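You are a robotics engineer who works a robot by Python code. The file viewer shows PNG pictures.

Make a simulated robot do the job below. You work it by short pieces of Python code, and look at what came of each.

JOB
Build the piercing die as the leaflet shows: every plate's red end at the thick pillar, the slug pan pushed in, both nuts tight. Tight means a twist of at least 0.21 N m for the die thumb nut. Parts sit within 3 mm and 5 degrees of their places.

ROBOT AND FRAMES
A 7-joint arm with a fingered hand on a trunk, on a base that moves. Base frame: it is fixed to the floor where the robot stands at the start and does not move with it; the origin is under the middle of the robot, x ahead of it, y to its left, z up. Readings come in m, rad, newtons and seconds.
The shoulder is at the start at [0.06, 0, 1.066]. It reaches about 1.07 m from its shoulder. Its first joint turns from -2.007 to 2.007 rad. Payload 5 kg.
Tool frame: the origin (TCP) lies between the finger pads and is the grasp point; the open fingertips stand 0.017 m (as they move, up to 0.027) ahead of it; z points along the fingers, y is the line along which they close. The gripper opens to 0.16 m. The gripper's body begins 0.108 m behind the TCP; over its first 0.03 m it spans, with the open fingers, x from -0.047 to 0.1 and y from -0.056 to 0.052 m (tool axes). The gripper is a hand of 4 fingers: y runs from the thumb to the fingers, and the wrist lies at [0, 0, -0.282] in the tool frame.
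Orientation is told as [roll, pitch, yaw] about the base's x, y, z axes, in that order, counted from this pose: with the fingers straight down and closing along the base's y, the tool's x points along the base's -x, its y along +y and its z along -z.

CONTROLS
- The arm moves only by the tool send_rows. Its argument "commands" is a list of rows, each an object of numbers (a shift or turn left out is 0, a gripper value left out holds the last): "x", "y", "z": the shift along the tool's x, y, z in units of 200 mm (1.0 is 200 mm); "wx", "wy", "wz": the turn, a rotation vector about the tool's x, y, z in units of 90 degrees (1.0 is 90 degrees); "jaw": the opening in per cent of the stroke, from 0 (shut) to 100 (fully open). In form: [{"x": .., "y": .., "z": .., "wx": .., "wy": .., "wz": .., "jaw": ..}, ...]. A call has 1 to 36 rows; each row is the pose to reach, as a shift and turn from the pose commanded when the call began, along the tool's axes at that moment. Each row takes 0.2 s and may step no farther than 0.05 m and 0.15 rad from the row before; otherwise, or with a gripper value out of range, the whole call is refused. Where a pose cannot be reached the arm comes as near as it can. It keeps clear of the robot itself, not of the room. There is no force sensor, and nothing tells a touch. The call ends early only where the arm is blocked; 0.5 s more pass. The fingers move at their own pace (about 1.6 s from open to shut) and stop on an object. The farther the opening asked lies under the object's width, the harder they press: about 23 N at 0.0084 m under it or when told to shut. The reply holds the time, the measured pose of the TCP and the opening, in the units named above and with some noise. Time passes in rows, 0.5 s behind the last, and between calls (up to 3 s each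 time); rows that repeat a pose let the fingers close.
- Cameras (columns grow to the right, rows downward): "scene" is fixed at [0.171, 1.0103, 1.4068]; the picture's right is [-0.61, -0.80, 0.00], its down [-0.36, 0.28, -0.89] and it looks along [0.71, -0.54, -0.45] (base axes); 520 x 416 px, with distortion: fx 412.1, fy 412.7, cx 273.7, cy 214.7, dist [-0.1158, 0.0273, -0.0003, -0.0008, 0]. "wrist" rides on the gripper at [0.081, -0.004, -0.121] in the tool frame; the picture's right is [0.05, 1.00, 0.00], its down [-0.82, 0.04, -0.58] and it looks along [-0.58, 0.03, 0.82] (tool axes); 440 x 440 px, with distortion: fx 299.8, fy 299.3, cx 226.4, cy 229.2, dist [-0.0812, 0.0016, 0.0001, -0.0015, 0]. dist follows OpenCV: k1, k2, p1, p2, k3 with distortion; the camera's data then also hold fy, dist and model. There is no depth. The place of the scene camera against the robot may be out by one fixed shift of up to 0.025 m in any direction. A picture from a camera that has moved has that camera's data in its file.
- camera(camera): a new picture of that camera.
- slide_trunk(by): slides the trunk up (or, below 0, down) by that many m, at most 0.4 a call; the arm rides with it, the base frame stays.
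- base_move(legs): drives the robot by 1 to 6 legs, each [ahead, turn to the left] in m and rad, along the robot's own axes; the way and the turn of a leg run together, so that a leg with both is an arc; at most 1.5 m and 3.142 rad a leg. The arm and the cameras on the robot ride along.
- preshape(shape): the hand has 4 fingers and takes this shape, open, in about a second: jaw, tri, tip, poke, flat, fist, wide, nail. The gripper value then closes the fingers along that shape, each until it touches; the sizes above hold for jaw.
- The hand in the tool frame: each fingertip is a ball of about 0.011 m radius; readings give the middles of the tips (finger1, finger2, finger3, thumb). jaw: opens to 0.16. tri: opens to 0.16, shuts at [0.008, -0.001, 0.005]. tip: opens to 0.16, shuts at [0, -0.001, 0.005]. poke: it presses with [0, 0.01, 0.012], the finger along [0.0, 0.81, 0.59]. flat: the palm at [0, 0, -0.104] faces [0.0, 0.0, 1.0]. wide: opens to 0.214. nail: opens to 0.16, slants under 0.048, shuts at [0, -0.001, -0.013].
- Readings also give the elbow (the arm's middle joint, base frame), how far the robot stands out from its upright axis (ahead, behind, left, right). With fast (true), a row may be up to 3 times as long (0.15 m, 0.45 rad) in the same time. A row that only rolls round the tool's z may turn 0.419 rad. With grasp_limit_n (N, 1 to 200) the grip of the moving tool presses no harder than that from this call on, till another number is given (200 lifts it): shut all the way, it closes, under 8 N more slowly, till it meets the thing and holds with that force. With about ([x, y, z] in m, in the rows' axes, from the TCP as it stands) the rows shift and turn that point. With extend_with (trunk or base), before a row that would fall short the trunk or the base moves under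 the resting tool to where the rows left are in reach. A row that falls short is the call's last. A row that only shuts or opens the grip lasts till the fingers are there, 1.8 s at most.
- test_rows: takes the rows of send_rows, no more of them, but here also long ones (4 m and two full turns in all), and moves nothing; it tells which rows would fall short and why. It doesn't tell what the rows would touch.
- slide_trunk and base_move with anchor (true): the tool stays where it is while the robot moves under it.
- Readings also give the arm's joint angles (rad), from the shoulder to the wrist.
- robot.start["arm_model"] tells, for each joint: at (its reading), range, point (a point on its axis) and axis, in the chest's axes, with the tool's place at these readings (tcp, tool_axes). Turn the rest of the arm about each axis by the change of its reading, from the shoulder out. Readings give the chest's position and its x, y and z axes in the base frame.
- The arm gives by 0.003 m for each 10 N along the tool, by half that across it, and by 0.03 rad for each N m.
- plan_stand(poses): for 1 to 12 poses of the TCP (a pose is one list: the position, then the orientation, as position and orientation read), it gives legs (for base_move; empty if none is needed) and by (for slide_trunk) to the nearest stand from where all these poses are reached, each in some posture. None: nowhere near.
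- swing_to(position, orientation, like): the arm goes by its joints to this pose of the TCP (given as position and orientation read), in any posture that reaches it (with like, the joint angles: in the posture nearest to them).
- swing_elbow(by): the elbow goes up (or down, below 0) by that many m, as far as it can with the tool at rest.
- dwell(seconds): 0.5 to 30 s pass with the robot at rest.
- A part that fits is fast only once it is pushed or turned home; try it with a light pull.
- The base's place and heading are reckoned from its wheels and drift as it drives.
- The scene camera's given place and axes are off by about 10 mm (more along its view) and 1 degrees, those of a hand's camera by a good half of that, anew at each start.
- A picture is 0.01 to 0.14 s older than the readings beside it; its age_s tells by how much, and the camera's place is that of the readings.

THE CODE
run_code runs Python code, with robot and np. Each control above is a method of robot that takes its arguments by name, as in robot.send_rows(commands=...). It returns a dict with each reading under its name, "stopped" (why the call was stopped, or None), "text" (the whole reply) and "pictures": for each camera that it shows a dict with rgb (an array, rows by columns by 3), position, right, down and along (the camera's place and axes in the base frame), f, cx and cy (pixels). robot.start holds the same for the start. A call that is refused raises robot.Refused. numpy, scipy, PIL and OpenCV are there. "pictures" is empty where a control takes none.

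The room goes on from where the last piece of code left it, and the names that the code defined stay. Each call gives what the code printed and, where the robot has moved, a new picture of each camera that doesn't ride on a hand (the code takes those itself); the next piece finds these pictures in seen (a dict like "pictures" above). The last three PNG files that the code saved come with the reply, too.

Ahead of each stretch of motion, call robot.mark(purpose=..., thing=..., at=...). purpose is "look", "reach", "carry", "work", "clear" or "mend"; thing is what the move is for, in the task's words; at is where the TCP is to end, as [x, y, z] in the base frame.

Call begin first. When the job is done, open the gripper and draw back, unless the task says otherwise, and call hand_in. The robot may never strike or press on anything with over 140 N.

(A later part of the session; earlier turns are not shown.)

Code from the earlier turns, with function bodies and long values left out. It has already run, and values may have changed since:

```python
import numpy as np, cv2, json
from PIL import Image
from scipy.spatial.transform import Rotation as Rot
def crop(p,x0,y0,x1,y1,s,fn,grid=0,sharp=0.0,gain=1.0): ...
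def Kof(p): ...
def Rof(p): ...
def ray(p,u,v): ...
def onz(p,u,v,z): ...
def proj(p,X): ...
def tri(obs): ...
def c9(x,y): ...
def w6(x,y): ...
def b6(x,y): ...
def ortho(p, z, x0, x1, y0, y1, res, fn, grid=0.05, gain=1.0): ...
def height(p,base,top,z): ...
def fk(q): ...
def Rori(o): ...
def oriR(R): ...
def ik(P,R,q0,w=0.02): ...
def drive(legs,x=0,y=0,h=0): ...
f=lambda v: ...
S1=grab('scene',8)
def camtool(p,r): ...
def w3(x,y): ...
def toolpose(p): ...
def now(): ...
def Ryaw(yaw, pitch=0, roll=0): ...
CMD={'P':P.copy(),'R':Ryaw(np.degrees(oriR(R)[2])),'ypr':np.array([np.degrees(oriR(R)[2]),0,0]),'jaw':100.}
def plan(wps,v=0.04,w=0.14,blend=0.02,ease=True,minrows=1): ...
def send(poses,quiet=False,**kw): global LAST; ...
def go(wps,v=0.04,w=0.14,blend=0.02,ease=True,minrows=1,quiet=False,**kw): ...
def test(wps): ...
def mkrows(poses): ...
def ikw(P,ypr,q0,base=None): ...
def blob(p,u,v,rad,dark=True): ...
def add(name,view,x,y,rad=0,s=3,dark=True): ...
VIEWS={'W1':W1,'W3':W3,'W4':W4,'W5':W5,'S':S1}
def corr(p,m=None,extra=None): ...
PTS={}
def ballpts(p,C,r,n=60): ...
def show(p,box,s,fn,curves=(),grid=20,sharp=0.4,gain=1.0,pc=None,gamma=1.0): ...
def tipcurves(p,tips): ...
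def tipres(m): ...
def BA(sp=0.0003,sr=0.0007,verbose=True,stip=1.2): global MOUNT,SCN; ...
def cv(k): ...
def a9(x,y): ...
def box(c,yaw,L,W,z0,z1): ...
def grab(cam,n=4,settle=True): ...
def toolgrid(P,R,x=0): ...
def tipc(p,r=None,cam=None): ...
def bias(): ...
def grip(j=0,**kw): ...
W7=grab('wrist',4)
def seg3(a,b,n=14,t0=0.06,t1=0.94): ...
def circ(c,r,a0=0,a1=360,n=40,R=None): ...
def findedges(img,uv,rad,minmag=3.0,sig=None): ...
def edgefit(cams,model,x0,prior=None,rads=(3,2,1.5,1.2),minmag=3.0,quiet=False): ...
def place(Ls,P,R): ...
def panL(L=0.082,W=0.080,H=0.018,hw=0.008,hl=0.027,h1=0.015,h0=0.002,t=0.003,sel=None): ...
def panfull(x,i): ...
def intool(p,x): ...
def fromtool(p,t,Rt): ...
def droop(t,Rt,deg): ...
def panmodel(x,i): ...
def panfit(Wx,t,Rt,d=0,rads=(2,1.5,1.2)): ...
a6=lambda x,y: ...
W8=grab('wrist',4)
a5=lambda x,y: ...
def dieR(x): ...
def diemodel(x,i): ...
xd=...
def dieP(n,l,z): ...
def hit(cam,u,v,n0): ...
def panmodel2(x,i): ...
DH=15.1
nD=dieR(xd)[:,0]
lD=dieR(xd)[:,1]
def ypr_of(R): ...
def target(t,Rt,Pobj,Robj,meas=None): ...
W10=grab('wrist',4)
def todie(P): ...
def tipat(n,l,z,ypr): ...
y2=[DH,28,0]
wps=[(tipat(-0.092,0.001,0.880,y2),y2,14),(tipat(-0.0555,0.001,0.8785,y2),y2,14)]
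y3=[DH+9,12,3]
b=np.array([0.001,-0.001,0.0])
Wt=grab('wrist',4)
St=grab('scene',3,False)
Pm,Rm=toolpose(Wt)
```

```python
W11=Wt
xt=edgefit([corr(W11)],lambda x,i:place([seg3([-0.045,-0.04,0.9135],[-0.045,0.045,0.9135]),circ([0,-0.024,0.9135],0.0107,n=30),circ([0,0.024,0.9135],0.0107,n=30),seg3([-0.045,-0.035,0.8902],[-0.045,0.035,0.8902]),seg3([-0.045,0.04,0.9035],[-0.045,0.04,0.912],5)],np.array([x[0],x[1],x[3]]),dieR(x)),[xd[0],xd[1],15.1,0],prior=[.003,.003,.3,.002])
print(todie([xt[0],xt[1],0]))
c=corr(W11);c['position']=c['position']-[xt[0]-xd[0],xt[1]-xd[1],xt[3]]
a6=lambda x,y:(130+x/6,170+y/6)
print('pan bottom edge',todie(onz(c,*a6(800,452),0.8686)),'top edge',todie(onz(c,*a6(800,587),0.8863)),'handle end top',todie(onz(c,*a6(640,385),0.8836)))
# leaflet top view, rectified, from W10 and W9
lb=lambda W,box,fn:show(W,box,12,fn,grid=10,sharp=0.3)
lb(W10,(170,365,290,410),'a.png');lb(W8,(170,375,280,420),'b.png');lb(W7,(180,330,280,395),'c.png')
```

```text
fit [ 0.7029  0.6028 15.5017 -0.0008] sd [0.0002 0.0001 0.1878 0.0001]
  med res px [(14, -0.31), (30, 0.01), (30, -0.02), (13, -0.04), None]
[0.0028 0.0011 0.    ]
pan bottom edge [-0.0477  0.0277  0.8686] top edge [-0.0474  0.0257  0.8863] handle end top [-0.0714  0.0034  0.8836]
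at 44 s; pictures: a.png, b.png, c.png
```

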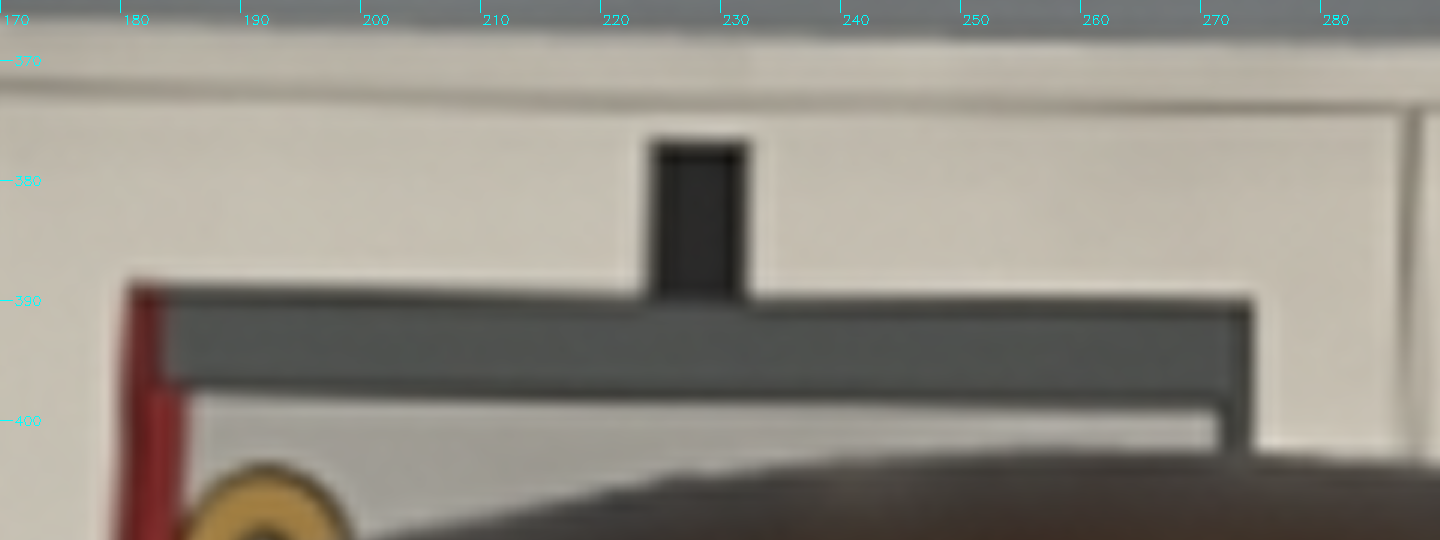

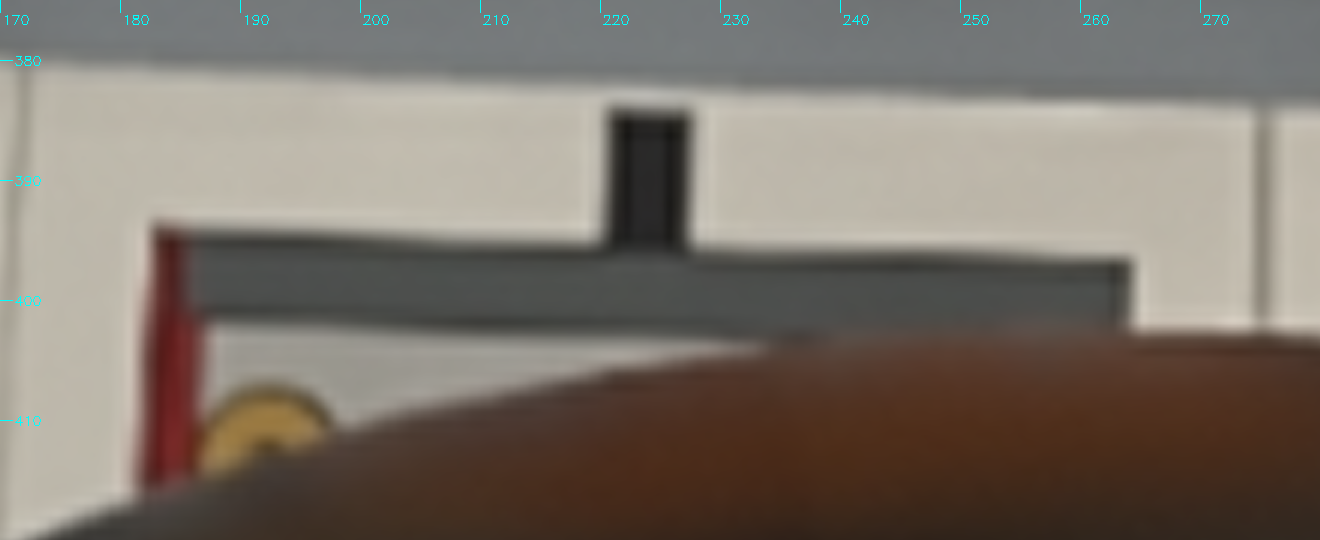

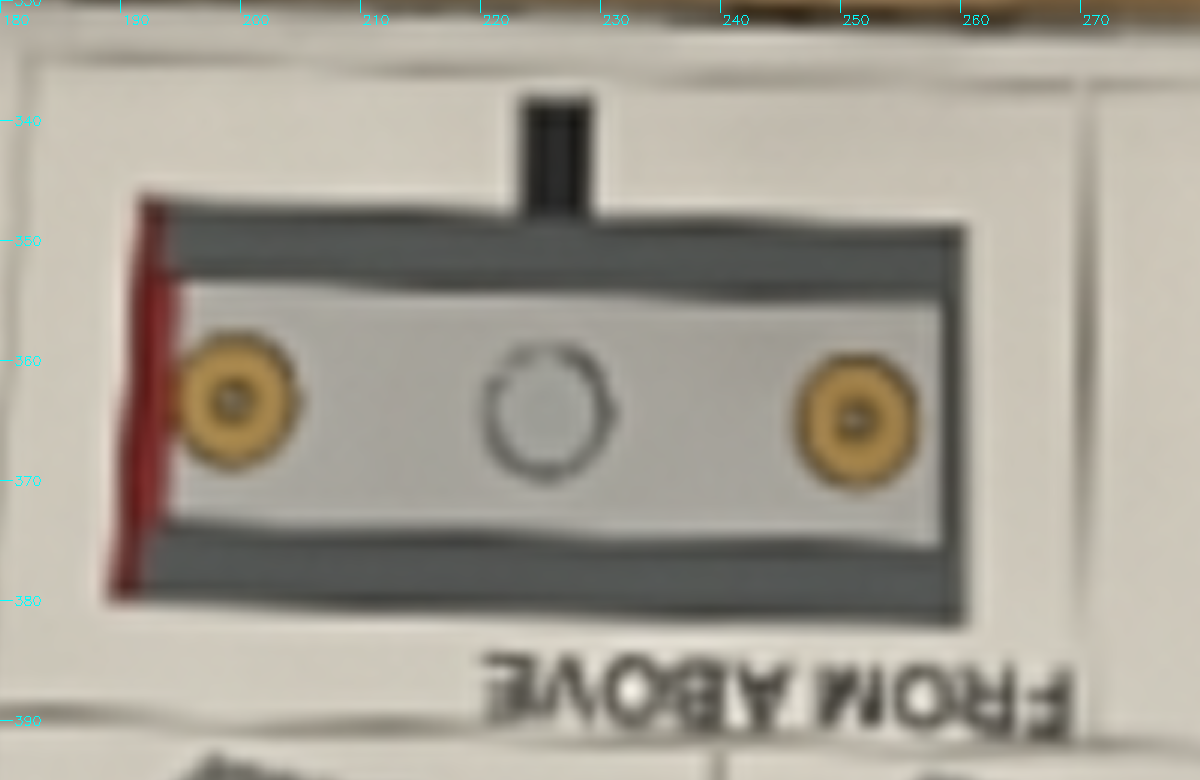

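```python
def shift(A,B,box):
    x0,y0,x1,y1=box
    a=A['rgb'].mean(2).astype(np.float32);b=B['rgb'].mean(2).astype(np.float32)
    a=cv2.GaussianBlur(a,(0,0),0.7);b=cv2.GaussianBlur(b,(0,0),0.7)
    M=np.array([[1,0,x0],[0,1,y0]],np.float32)
    cc,M=cv2.findTransformECC(a[y0:y1,x0:x1],b,M,cv2.MOTION_TRANSLATION,(3,100,1e-6),None,1)
    return np.round(M[:,2]-[x0,y0],2),round(cc,3)
print('die',shift(S1,St,(232,272,262,318)),shift(S1,St,(246,246,260,275)),'ref',shift(S1,St,(20,180,120,260)))
go([(CMD['P']+0.0025*nD,None,3)],v=0.002)
Wt=grab('wrist',4);St=grab('scene',4,False)
print('die',shift(S1,St,(232,272,262,318)))
print('wrist: label',shift(W11,Wt,(150,282,300,312)),'pan',shift(W11,Wt,(205,236,275,264)))
a=show(W11,(170,200,310,320),6,None,gamma=0.7);b_=show(Wt,(170,200,310,320),6,None,gamma=0.7)
Image.fromarray(np.hstack([a,b_])).save('a.png')
```

```text
die (array([ 0.03, -0.03]), 0.995) (array([-0.03, -0.06]), 0.995) ref (array([0., 0.]), 0.999)
t 44.5 cmd [0.622  0.5817 0.8834] [24.1 12.   3. ] | err mm [ 0.  -1.7 -1.5] rot mrad [ 2.1  1.1 -1.2] gap 0.0063
   q [-0.278, 0.436, 0.269, 2.299, -0.642, 0.276, -0.759] tips [[0.0304, 0.1244, -0.0148], [-0.0006, 0.0132, 0.0058], [-0.0303, 0.1242, -0.0155], [0.0003, -0.0157, 0.0036]] read-cam [ 1.7 -1.6  1. ]
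die (array([ 0.04, -0.06]), 0.994)
wrist: label (array([ 0.95, -1.88]), 0.98) pan (array([-0.07,  0.21]), 0.956)
at 45 s; pictures: scene, a.png
```

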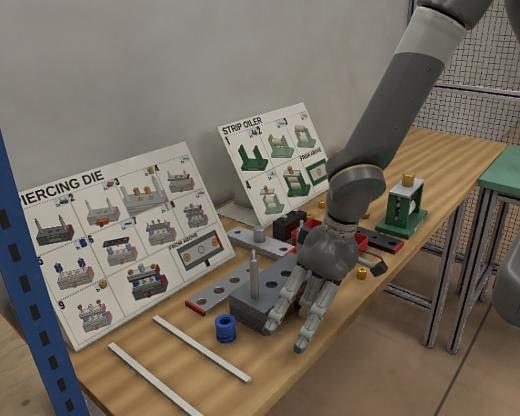

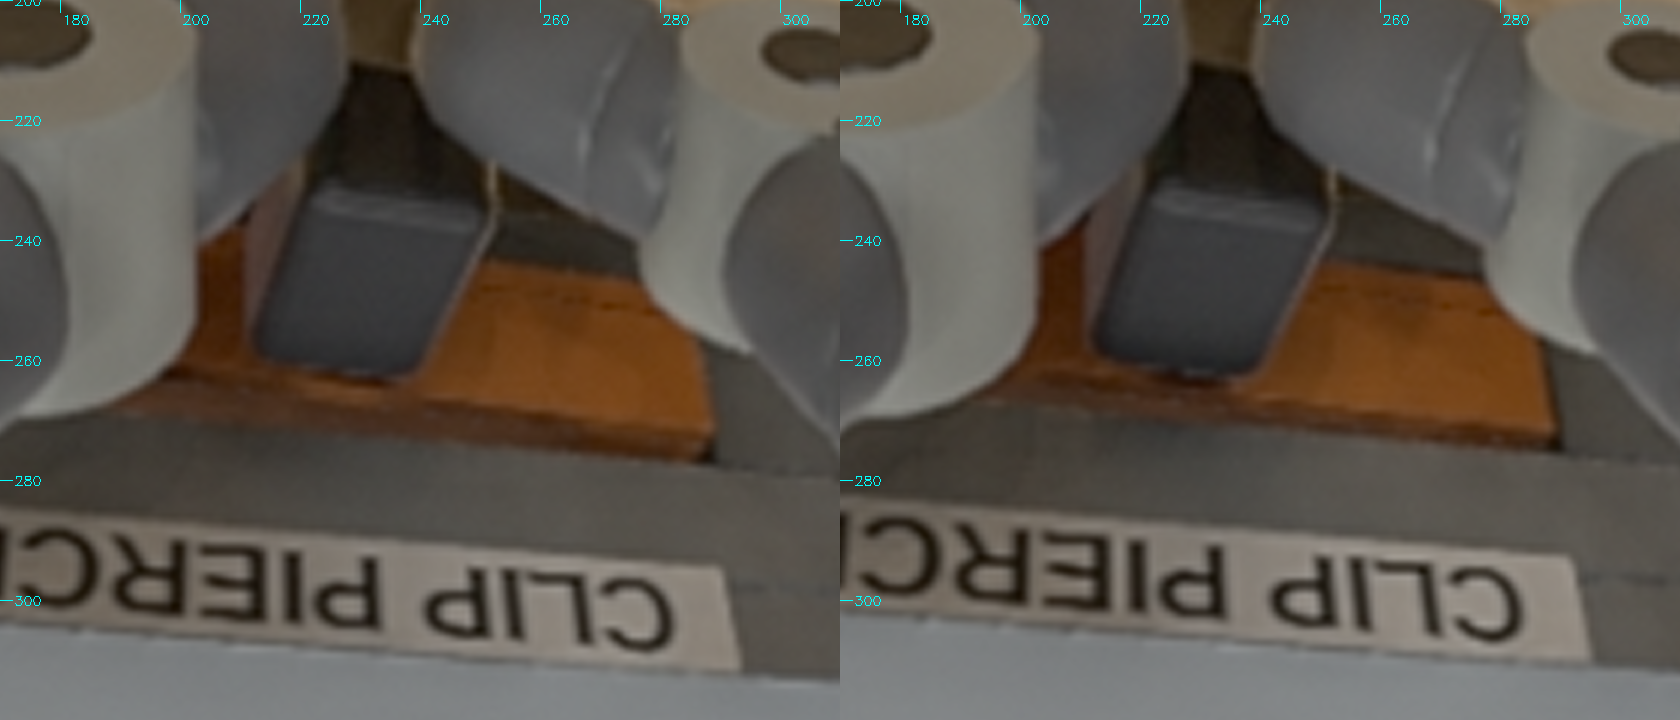

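```python
W12=Wt
go([(CMD['P']+0.0016*nD,None,3)],v=0.002)
Wt=grab('wrist',4);St=grab('scene',4,False)
print('die',shift(S1,St,(232,272,262,318)))
print('wrist: label',shift(W12,Wt,(150,282,300,312)),'pan',shift(W12,Wt,(205,236,275,264)))
a=show(W12,(170,200,310,320),6,None,gamma=0.7);b_=show(Wt,(170,200,310,320),6,None,gamma=0.7)
Image.fromarray(np.hstack([a,b_])).save('a.png')
```

```text
t 45.0 cmd [0.6236 0.5821 0.8834] [24.1 12.   3. ] | err mm [-1.2 -1.8 -1.5] rot mrad [ 1.6  1.5 -1.5] gap 0.0044
   q [-0.276, 0.438, 0.271, 2.297, -0.642, 0.279, -0.761] tips [[0.0304, 0.1244, -0.0148], [0.0005, 0.0135, 0.0066], [-0.0303, 0.1242, -0.0155], [0.0003, -0.0157, 0.0036]] read-cam [ 1.7 -1.5  1. ]
die (array([ 0.06, -0.05]), 0.994)
wrist: label (array([-0.08, -0.41]), 0.989) pan (array([-0.  , -0.26]), 0.984)
at 45 s; pictures: scene, a.png
```

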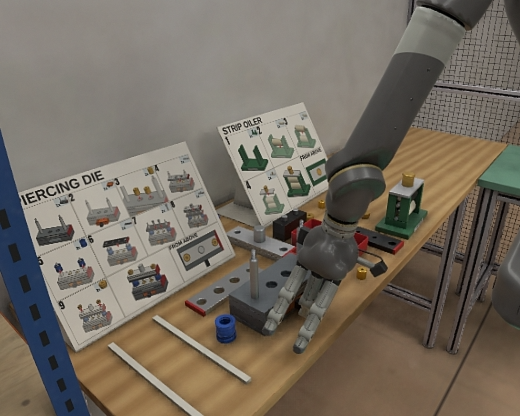

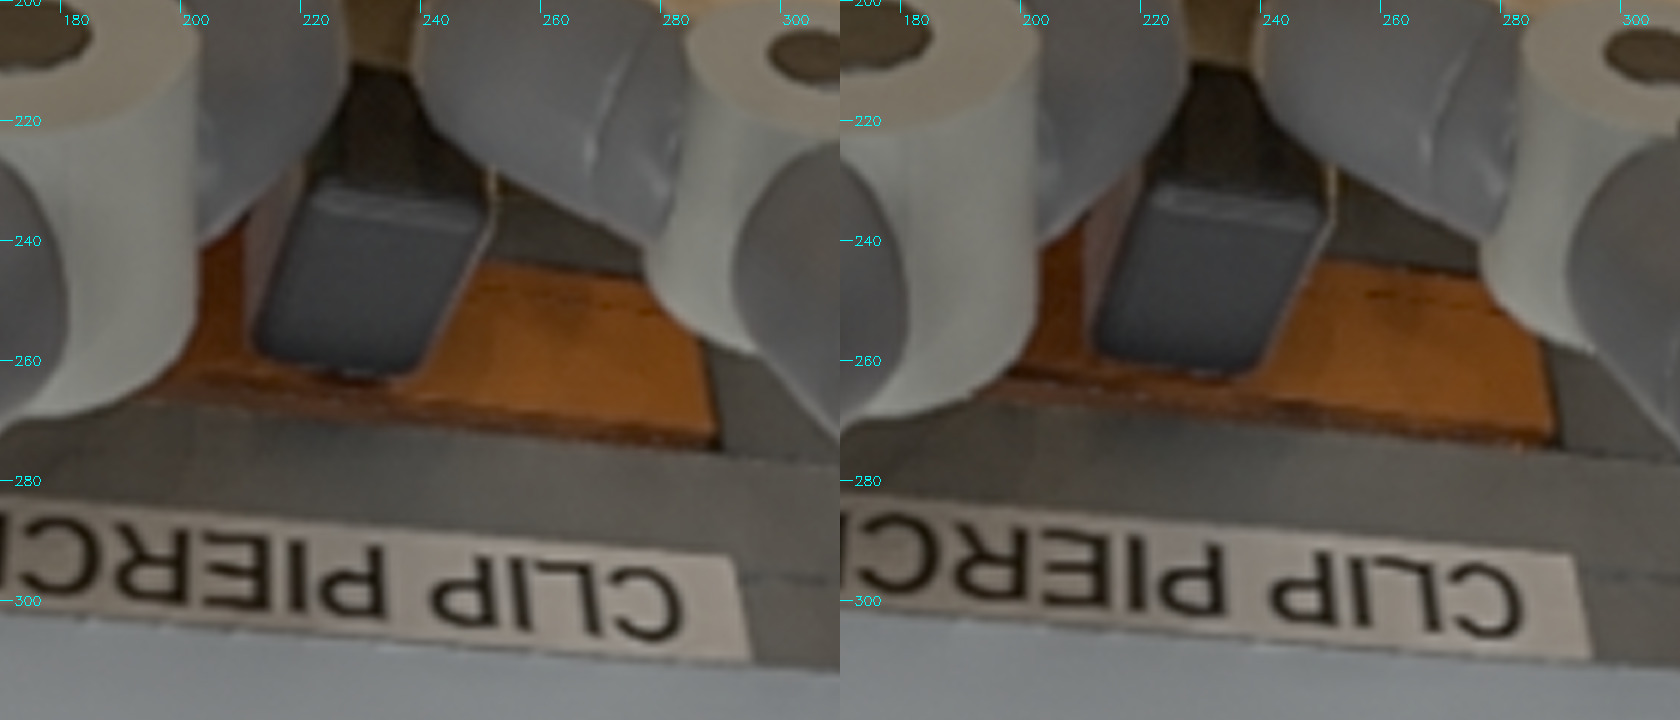

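```python
ZT=0.859
B1=PTS['but1'];print(todie(B1))
robot.mark(purpose='clear',thing='slug pan',at=list(dieP(-0.105,-0.01,0.915)))
robot.mark(purpose='reach',thing='die button',at=[B1[0],B1[1],0.882])
yb=[DH+10,0,0]
go([(dieP(-0.108,0.0,0.895),[24,10,3],3),(dieP(-0.11,-0.04,0.935),[25,5,1],22),(np.r_[B1[:2],0.935],yb,22),(np.r_[B1[:2],0.912],yb,22)],v=0.03,blend=0.025)
W13=grab('wrist',4);S13=grab('scene',4,False);VIEWS['W13']=W13
def cylfit(W,c0,r,rh=None,arc=(0,360),prior=(.004,.004,.0005,.001),rads=(4,2,1.2),quiet=False):
    def m(x,i):
        Ls=[circ(x[:3],x[3],*arc,n=36)]
        if rh: Ls.append(circ(x[:3],rh,n=16))
        return Ls
    x=edgefit([corr(W)],m,np.r_[c0,r],prior=prior,rads=rads,quiet=quiet);return x,m(x,0)
show(W13,(0,0,440,440),3,'a.png',[circ(B1,0.01)]+tipc(W13))
show(S13,(230,230,400,350),7,'b.png',gamma=0.8)
```

```text
[-0.0944 -0.1806  0.8795]
t 47.3 cmd [0.6563 0.402  0.912 ] [25.1  0.   0. ] | err mm [ 1.4 -2.6  0.4] rot mrad [ 2.5 -2.8 -1.7] gap 0.0331
   q [0.312, 0.349, 0.447, 2.318, -0.454, 0.607, -1.545] tips [[0.0304, 0.1244, -0.0148], [0.0, 0.0292, 0.0068], [-0.0299, 0.1239, -0.0132], [0.0, -0.0309, 0.0039]] read-cam [-0.7 -1.1  1.4]
at 47 s; pictures: scene, a.png, b.png
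```

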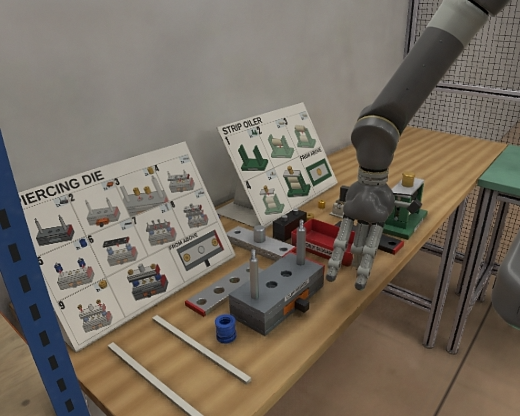

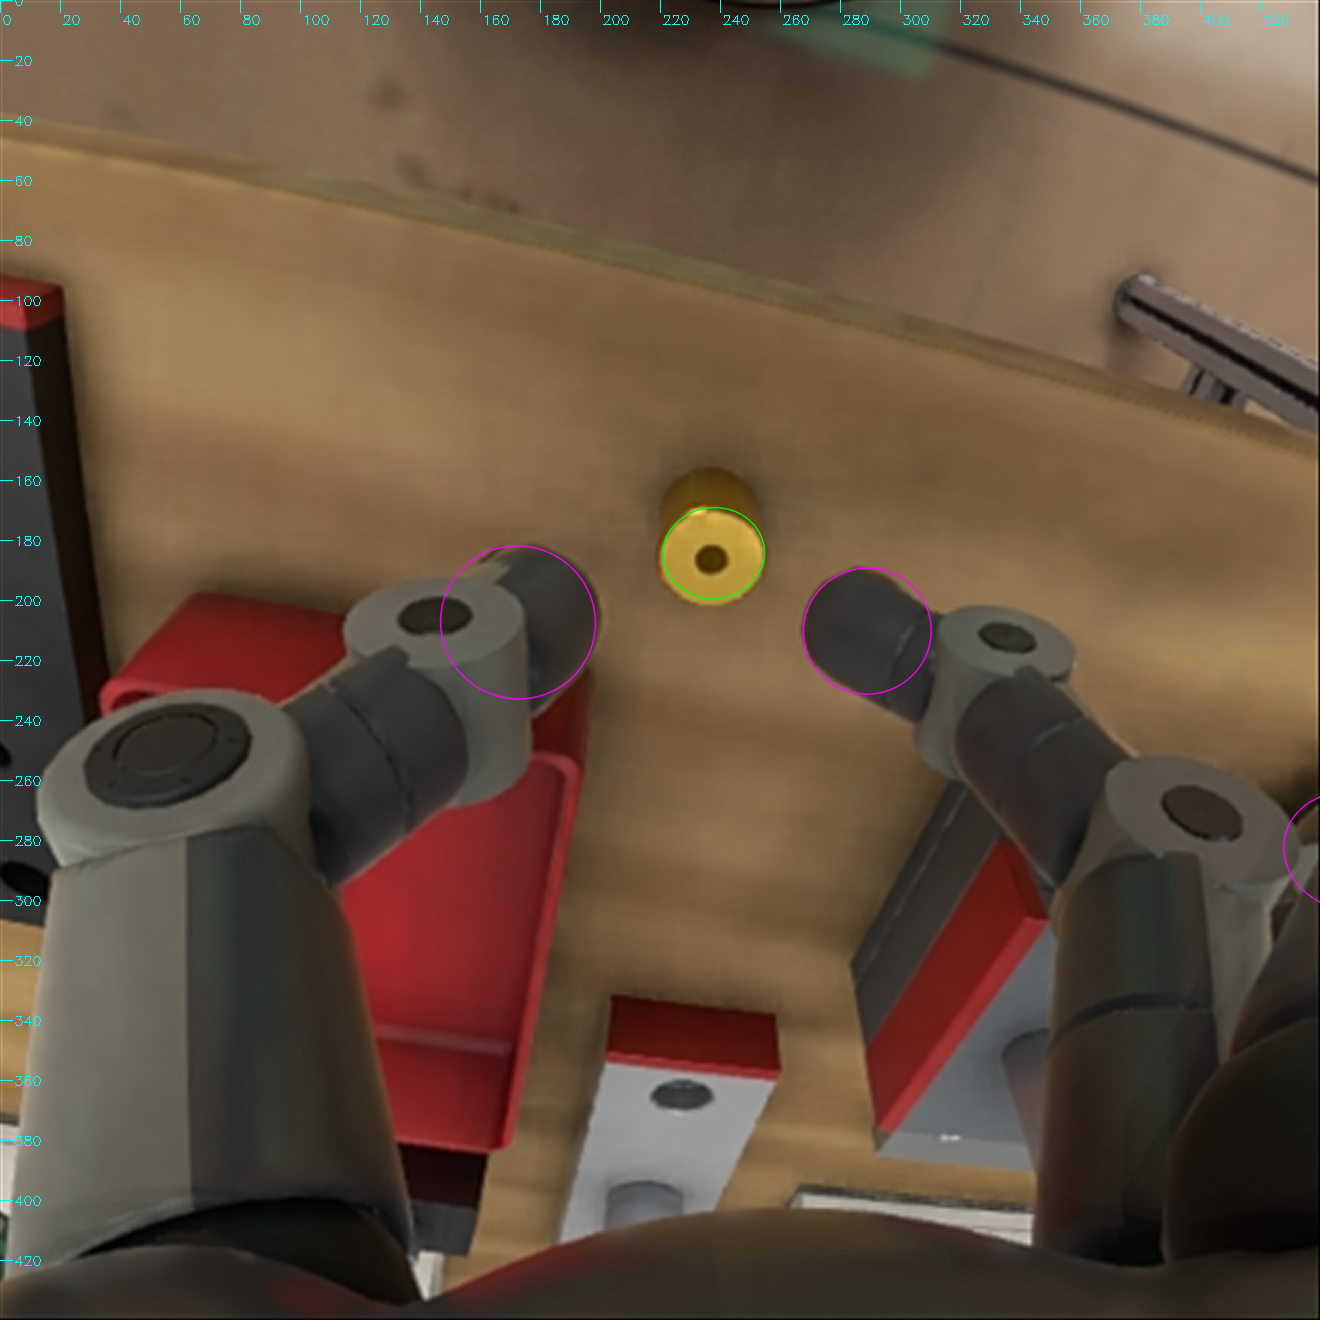

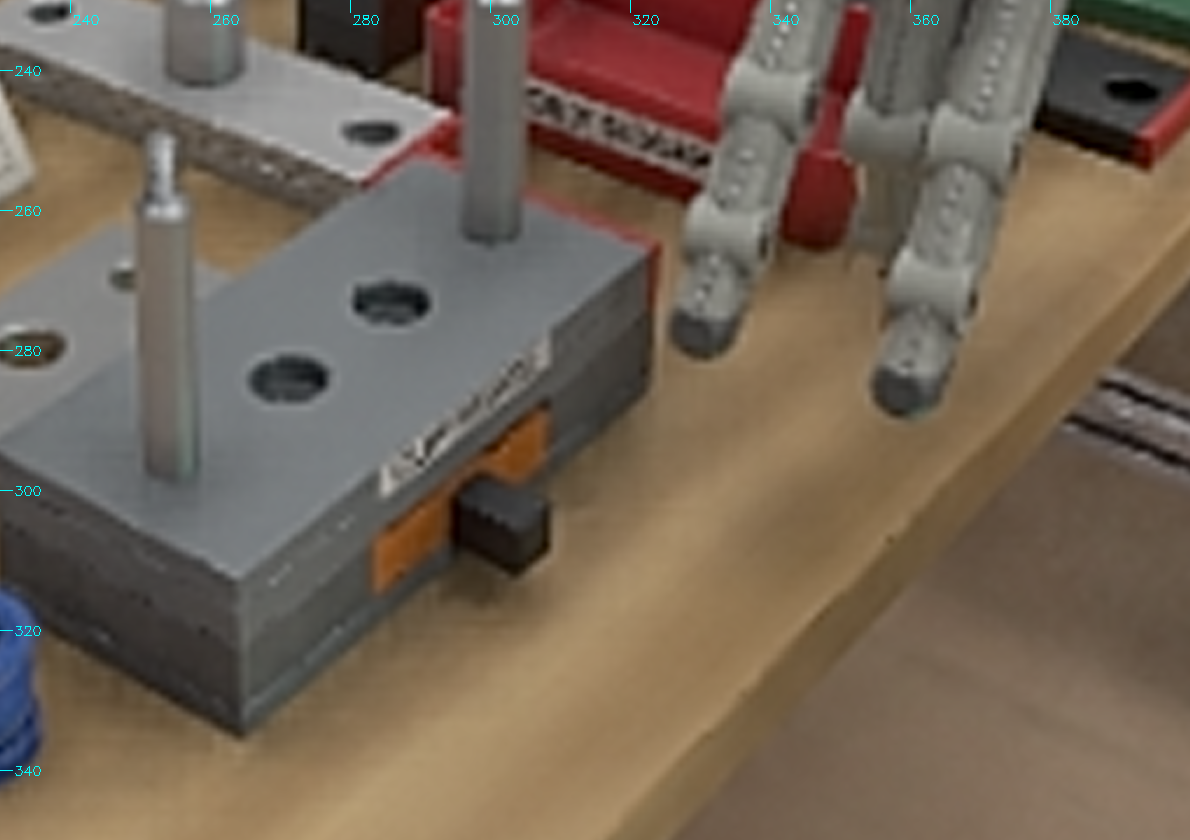

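```python
def camaz(W,c):
    d=corr(W)['position']-c;return np.degrees(np.arctan2(d[1],d[0]))
def standfit(W,c0,r,h,rh,prior=None,rads=(3,1.5,1.2),top=(0,360),bot=55):
    az=camaz(W,np.array(c0))
    def m(x,i):
        return [circ(x[:3],x[3],az+top[0],az+top[1],n=40),circ(x[:3],x[5],n=16),circ(x[:3]-[0,0,x[4]],x[3],az-bot,az+bot,n=14)]
    x=edgefit([corr(W)],m,np.r_[c0,r,h,rh],prior=prior or (.004,.004,.0003,.001,.002,.001),rads=rads);return x,m(x,0)
x,Ls=standfit(W13,B1+[0.0008,0,0],0.0102,0.02,0.003)
show(W13,(205,145,270,210),14,'a.png',Ls,grid=10)
def at_tip(c,ypr,b,off=(0,-0.001,0.005)): return np.array(c)-Ryaw(*ypr)@np.array(off)-b
b=bias()
go([(at_tip([x[0],x[1],0.8762],yb,b),yb,22)],v=0.009)
W14=grab('wrist',3)
x2,Ls=standfit(W14,x[:3],*x[3:6]);Pm,Rm=toolpose(W14);print('button top in tool',Rm.T@(x2[:3]-Pm))
show(W14,(170,160,300,260),8,'b.png',Ls+tipc(W14),grid=10)
```

```text
fit [0.6575 0.4022 0.8795 0.0102 0.0232 0.0032] sd [0.0001 0.0001 0.0003 0.     0.0002 0.    ]
  med res px [(40, 0.01), (16, -0.01), (14, 0.02)]
t 48.6 cmd [0.6557 0.4058 0.8808] [25.1  0.   0. ] | err mm [-0.2 -1.  -1.1] rot mrad [ 0.9 -2.2  0.6] gap 0.0331
   q [0.246, 0.429, 0.389, 2.32, -0.508, 0.517, -1.438] tips [[0.0304, 0.1244, -0.0148], [0.0, 0.0292, 0.0068], [-0.0299, 0.1239, -0.0132], [0.0, -0.0309, 0.0039]] read-cam [ 2.1 -0.8  1. ]
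fit [0.6557 0.403  0.8795 0.0102 0.0233 0.0032] sd [0.0002 0.0001 0.0003 0.     0.0002 0.    ]
  med res px [(39, -0.01), (16, 0.01), (14, -0.06)]
button top in tool [ 0.0005 -0.0017  0.0002]
at 49 s; pictures: scene, a.png, b.png
```

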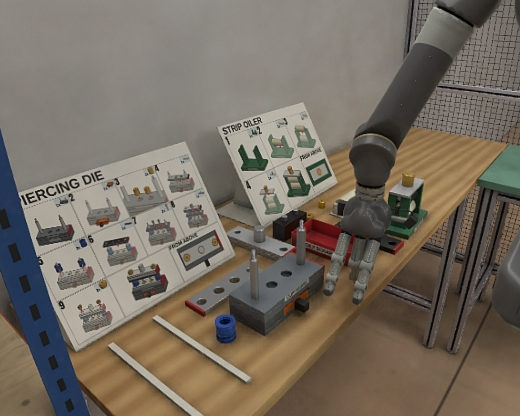

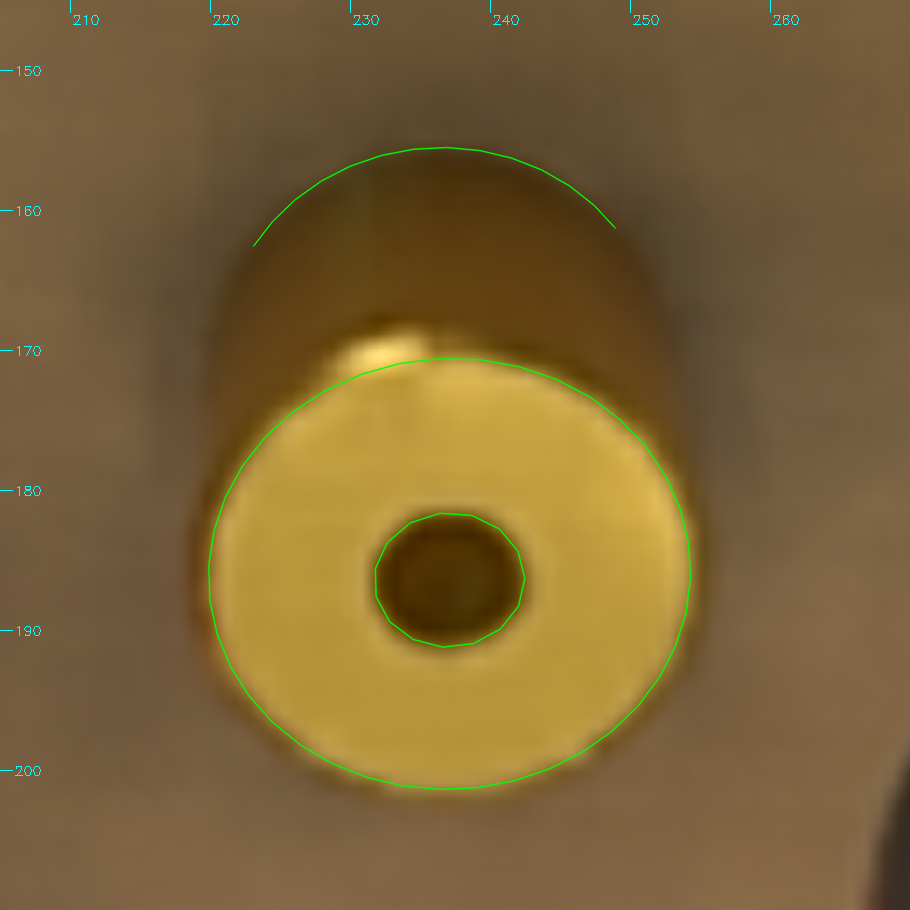

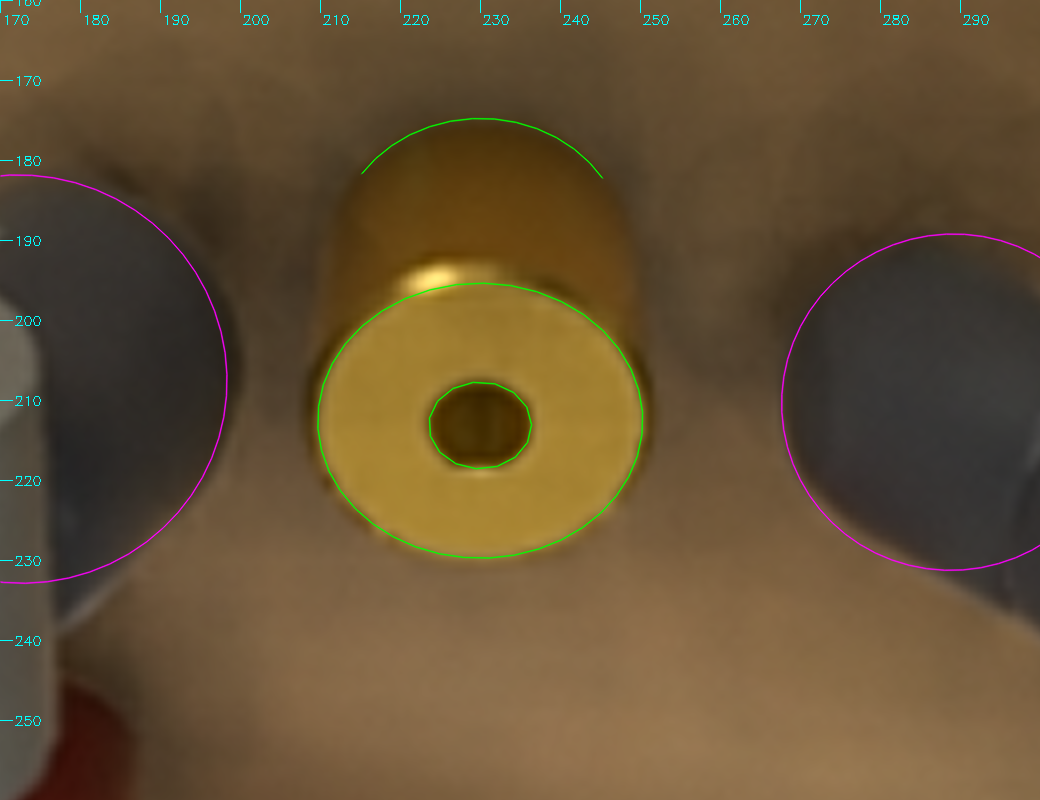

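```python
send([(CMD['P']+[0,0,0.002],CMD['ypr'].copy(),22),(CMD['P']+[0,0,0.002],CMD['ypr'].copy(),0),(CMD['P']+[0,0,0.002],CMD['ypr'].copy(),0),(CMD['P']+[0,0,0.002],CMD['ypr'].copy(),0)])
W15=grab('wrist',3)
show(W15,(170,160,300,260),8,'a.png',tipc(W15),grid=10)
```

```text
t 50.7 cmd [0.6557 0.4058 0.8828] [25.1  0.   0. ] | err mm [ 0.6 -2.2 -1.3] rot mrad [ 1.  -2.7  1.7] gap 0.0167
   q [0.248, 0.428, 0.391, 2.32, -0.506, 0.518, -1.442] tips [[0.0307, 0.1006, 0.0023], [0.0001, 0.0183, 0.0067], [-0.0303, 0.1012, 0.0017], [0.0003, -0.0212, 0.0025]] read-cam [ 0.7 -0.5  0.7]
at 51 s; pictures: scene, a.png
```

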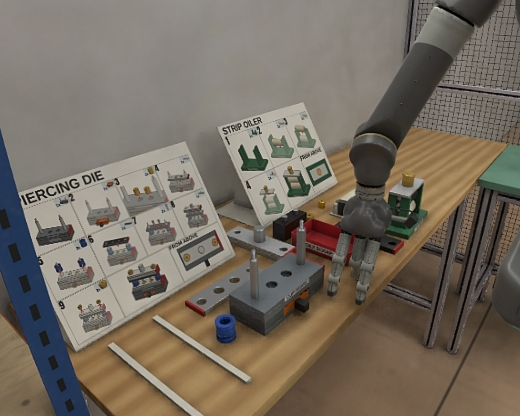

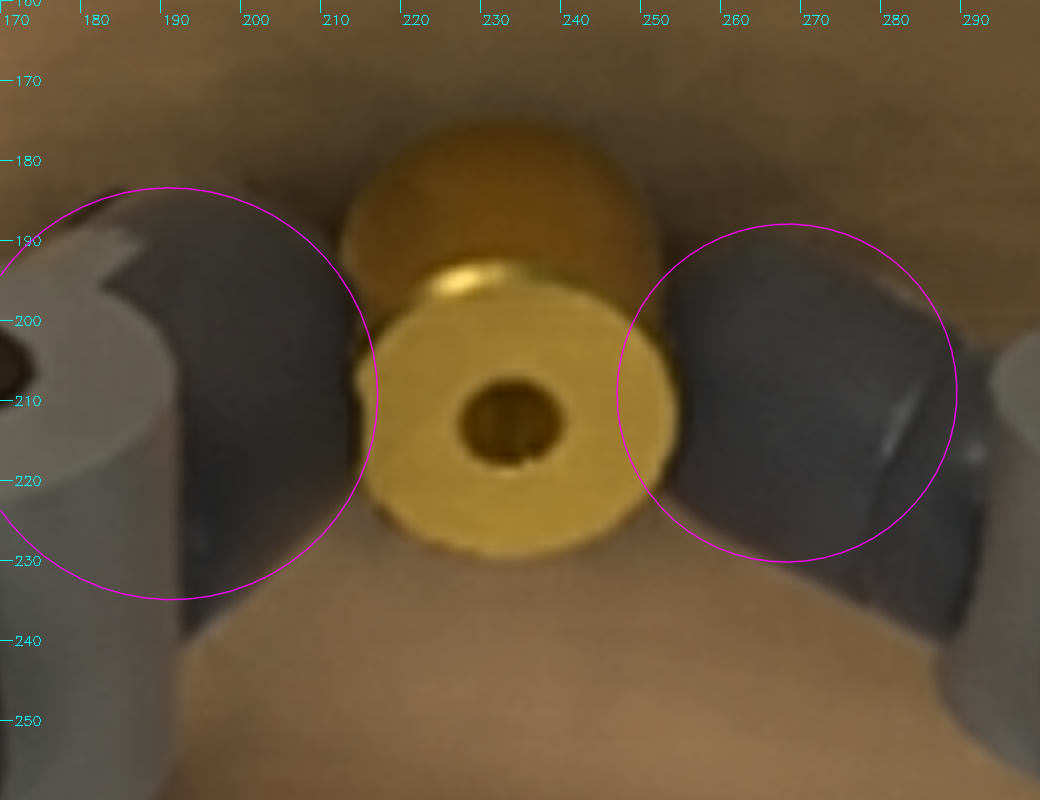

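```python
yd=[DH-90,0,0]
robot.mark(purpose='carry',thing='die button',at=list(dieP(0,-0.024,0.932)))
go([(CMD['P']+[0,0,0.03],None,0),(CMD['P']+[0,0,0.12],[10],0),(dieP(-0.05,-0.12,1.06),[-35],0),(dieP(0,-0.024,1.06),yd,0),(dieP(0,-0.024,0.965),yd,0)],v=0.035,blend=0.03)
W16=grab('wrist',4);S16=grab('scene',4,False);VIEWS['W16']=W16
show(W16,(0,0,440,440),3,'a.png',[circ(dieP(0,s,0.9135),0.011) for s in(-0.024,0.024)])
show(S16,(210,170,350,320),8,'b.png',gamma=0.8)
```

```text
t 54.7 cmd [0.7067 0.5778 0.965 ] [-74.9   0.    0. ] | err mm [ 1.9 -1.  -0.6] rot mrad [ 4.  -2.  -0.1] gap 0.0167
   q [-0.112, 0.478, 0.34, 1.892, -0.457, 0.935, 0.3] tips [[0.0301, 0.0971, 0.0037], [0.0001, 0.0183, 0.0067], [-0.0302, 0.0941, 0.0051], [0.0003, -0.0212, 0.0025]] read-cam [1.3 0.5 0.9]
at 55 s; pictures: scene, a.png, b.png
```

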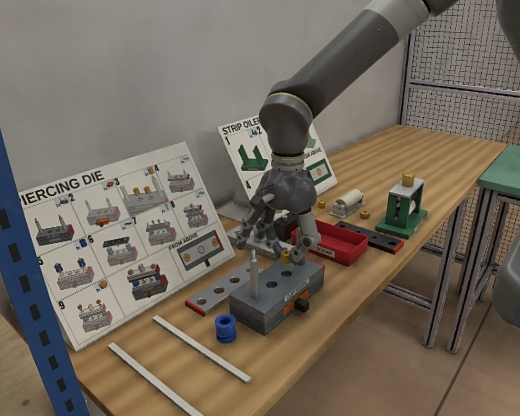

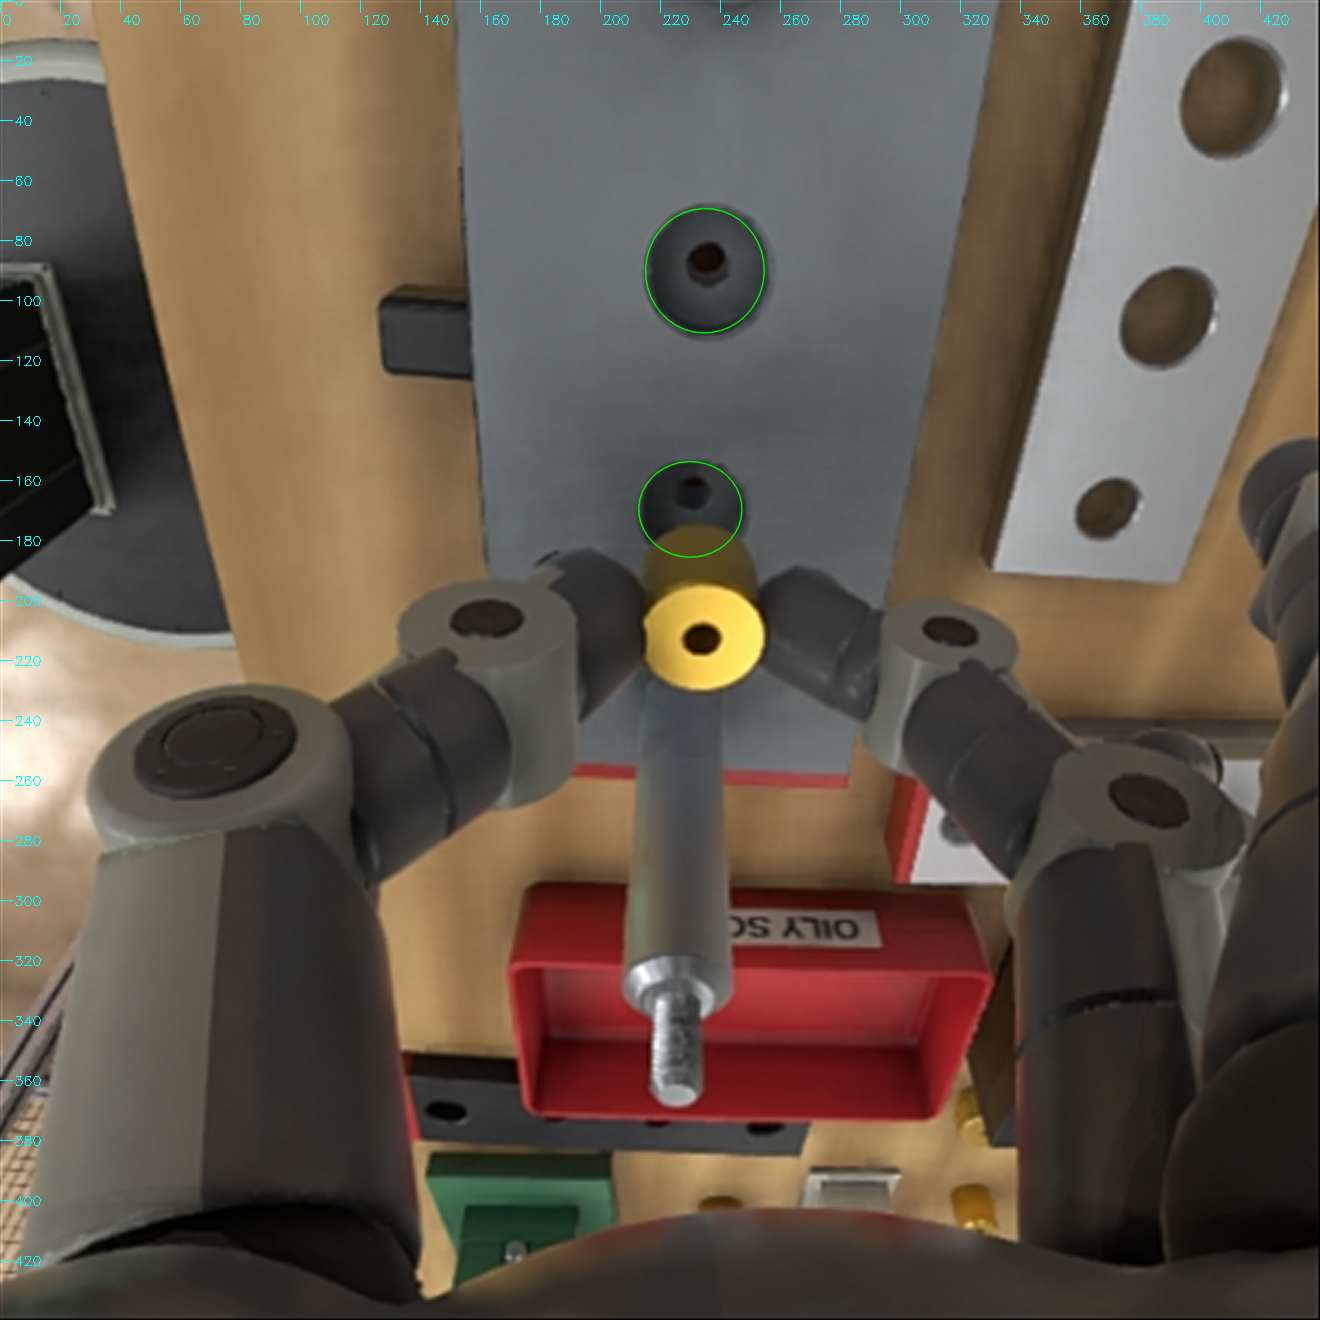

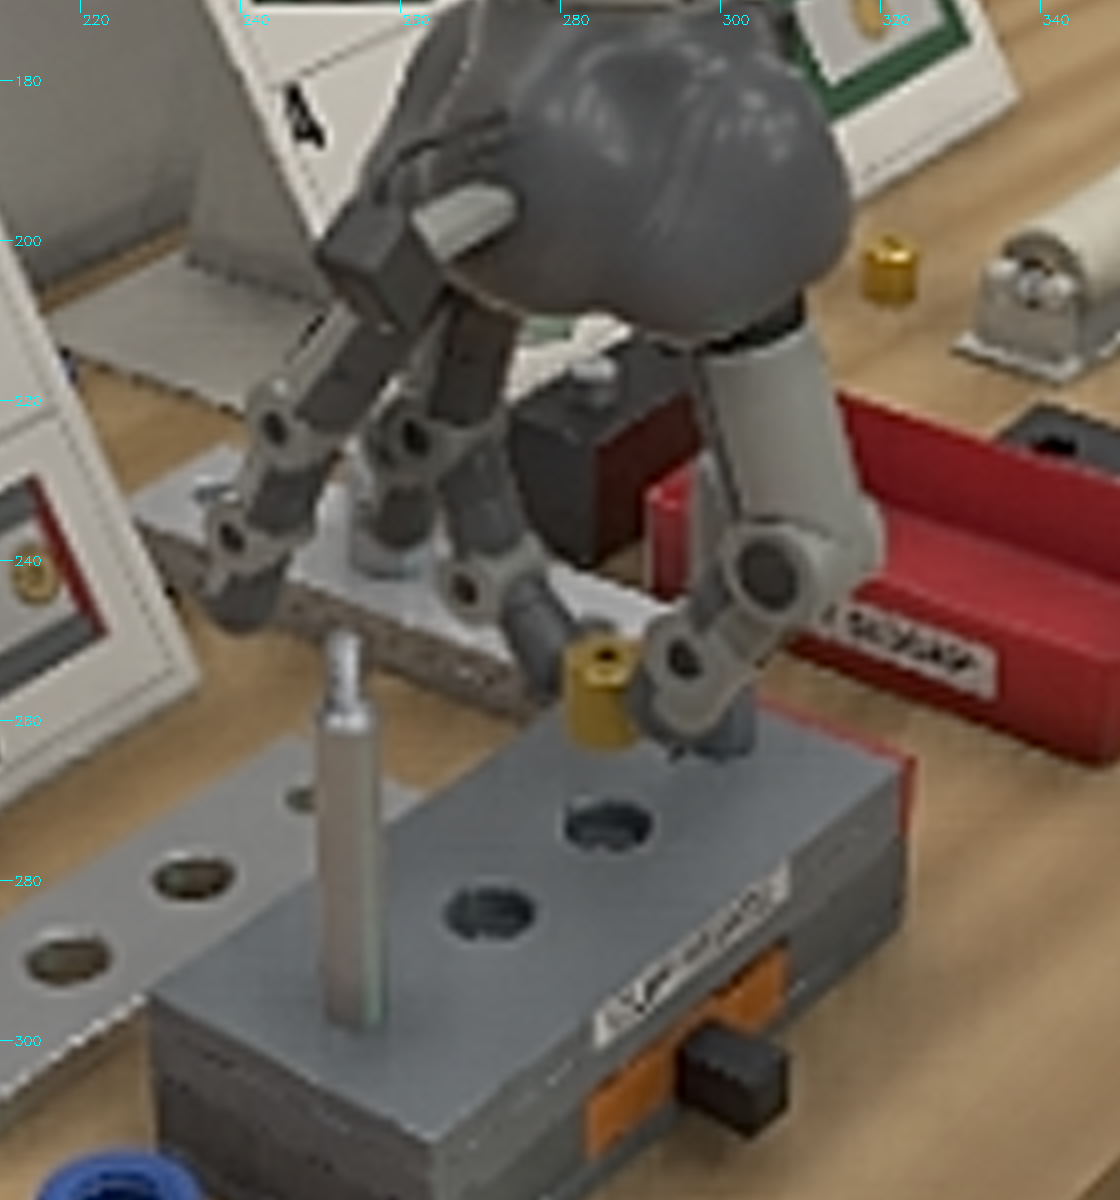

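```python
def tiltR(a,b): return Rot.from_euler('xy',[a,b],degrees=True).as_matrix()
def heldfit(W,x0,rt,rb,h,rh,prior=(.002,.002,.0004,3,3),arcs=((-55,55),(125,235)),bot=70,rads=(2.5,1.5,1.2)):
    """x: top centre in tool frame and tilt of the axis about tool x,y. local z = down"""
    P,R=toolpose(W)
    def m(x,i):
        Ro=tiltR(x[3],x[4])
        Ls=[circ(x[:3],rt,a,b,16,Ro) for a,b in arcs]+[circ(x[:3]+Ro@[0,0,h],rb,-bot,bot,22,Ro)]
        if rh: Ls.append(circ(x[:3],rh,0,360,16,Ro))
        return place(Ls,P,R)
    x=edgefit([corr(W)],m,x0,prior=prior,rads=rads);return x,m(x,0)
def holesfit(W,rr=0.0115,which=((-0.024,(0,360)),(0.024,(0,360))),z=0.9135,x0=None,rads=(2.5,1.5,1.2)):
    def m(x,i): return [circ(np.array([x[0],x[1],z])+lD*s,x[2],a[0],a[1],36) for s,a in which]
    x=edgefit([corr(W)],m,[xd[0],xd[1],rr] if x0 is None else x0,prior=(.004,.004,.001),rads=rads);return x,m(x,0)
xh,Lh=heldfit(W16,[0.0002,0.0,0.0005,0,0],0.0102,0.0108,0.0215,0.0032)
xo,Lo=holesfit(W16,0.012,((-0.024,(5,205)),(0.024,(0,360))))
print('holes vs die',todie([xo[0],xo[1],0]))
show(W16,(195,60,275,240),7,'a.png',Lh+Lo,grid=10)
show(W16,(200,140,270,240),14,'b.png',[],grid=10,gamma=0.7)
P,R=toolpose(W16);bt=P+R@(xh[:3]+tiltR(*xh[3:])@[0,0,0.0215]);print('button bottom',todie(bt))
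show(S16,(270,240,305,285),20,'c.png',[circ(bt,0.0108),circ(P+R@xh[:3],0.0102),circ(dieP(0,-0.024,0.9135),0.0115)],grid=10)
```

```text
fit [ 0.001   0.0003 -0.0002  1.7992 -0.0836] sd [0.0002 0.     0.0003 0.2318 0.1868]
  med res px [(16, 0.05), (16, 0.05), (22, 0.03), (16, -0.1)]
fit [0.7008 0.6009 0.0116] sd [0.     0.0001 0.    ]
  med res px [(33, 0.02), (35, -0.08)]
holes vs die [ 0.0003 -0.0002  0.    ]
button bottom [ 0.0013 -0.0244  0.9431]
at 55 s; pictures: a.png, b.png, c.png
```

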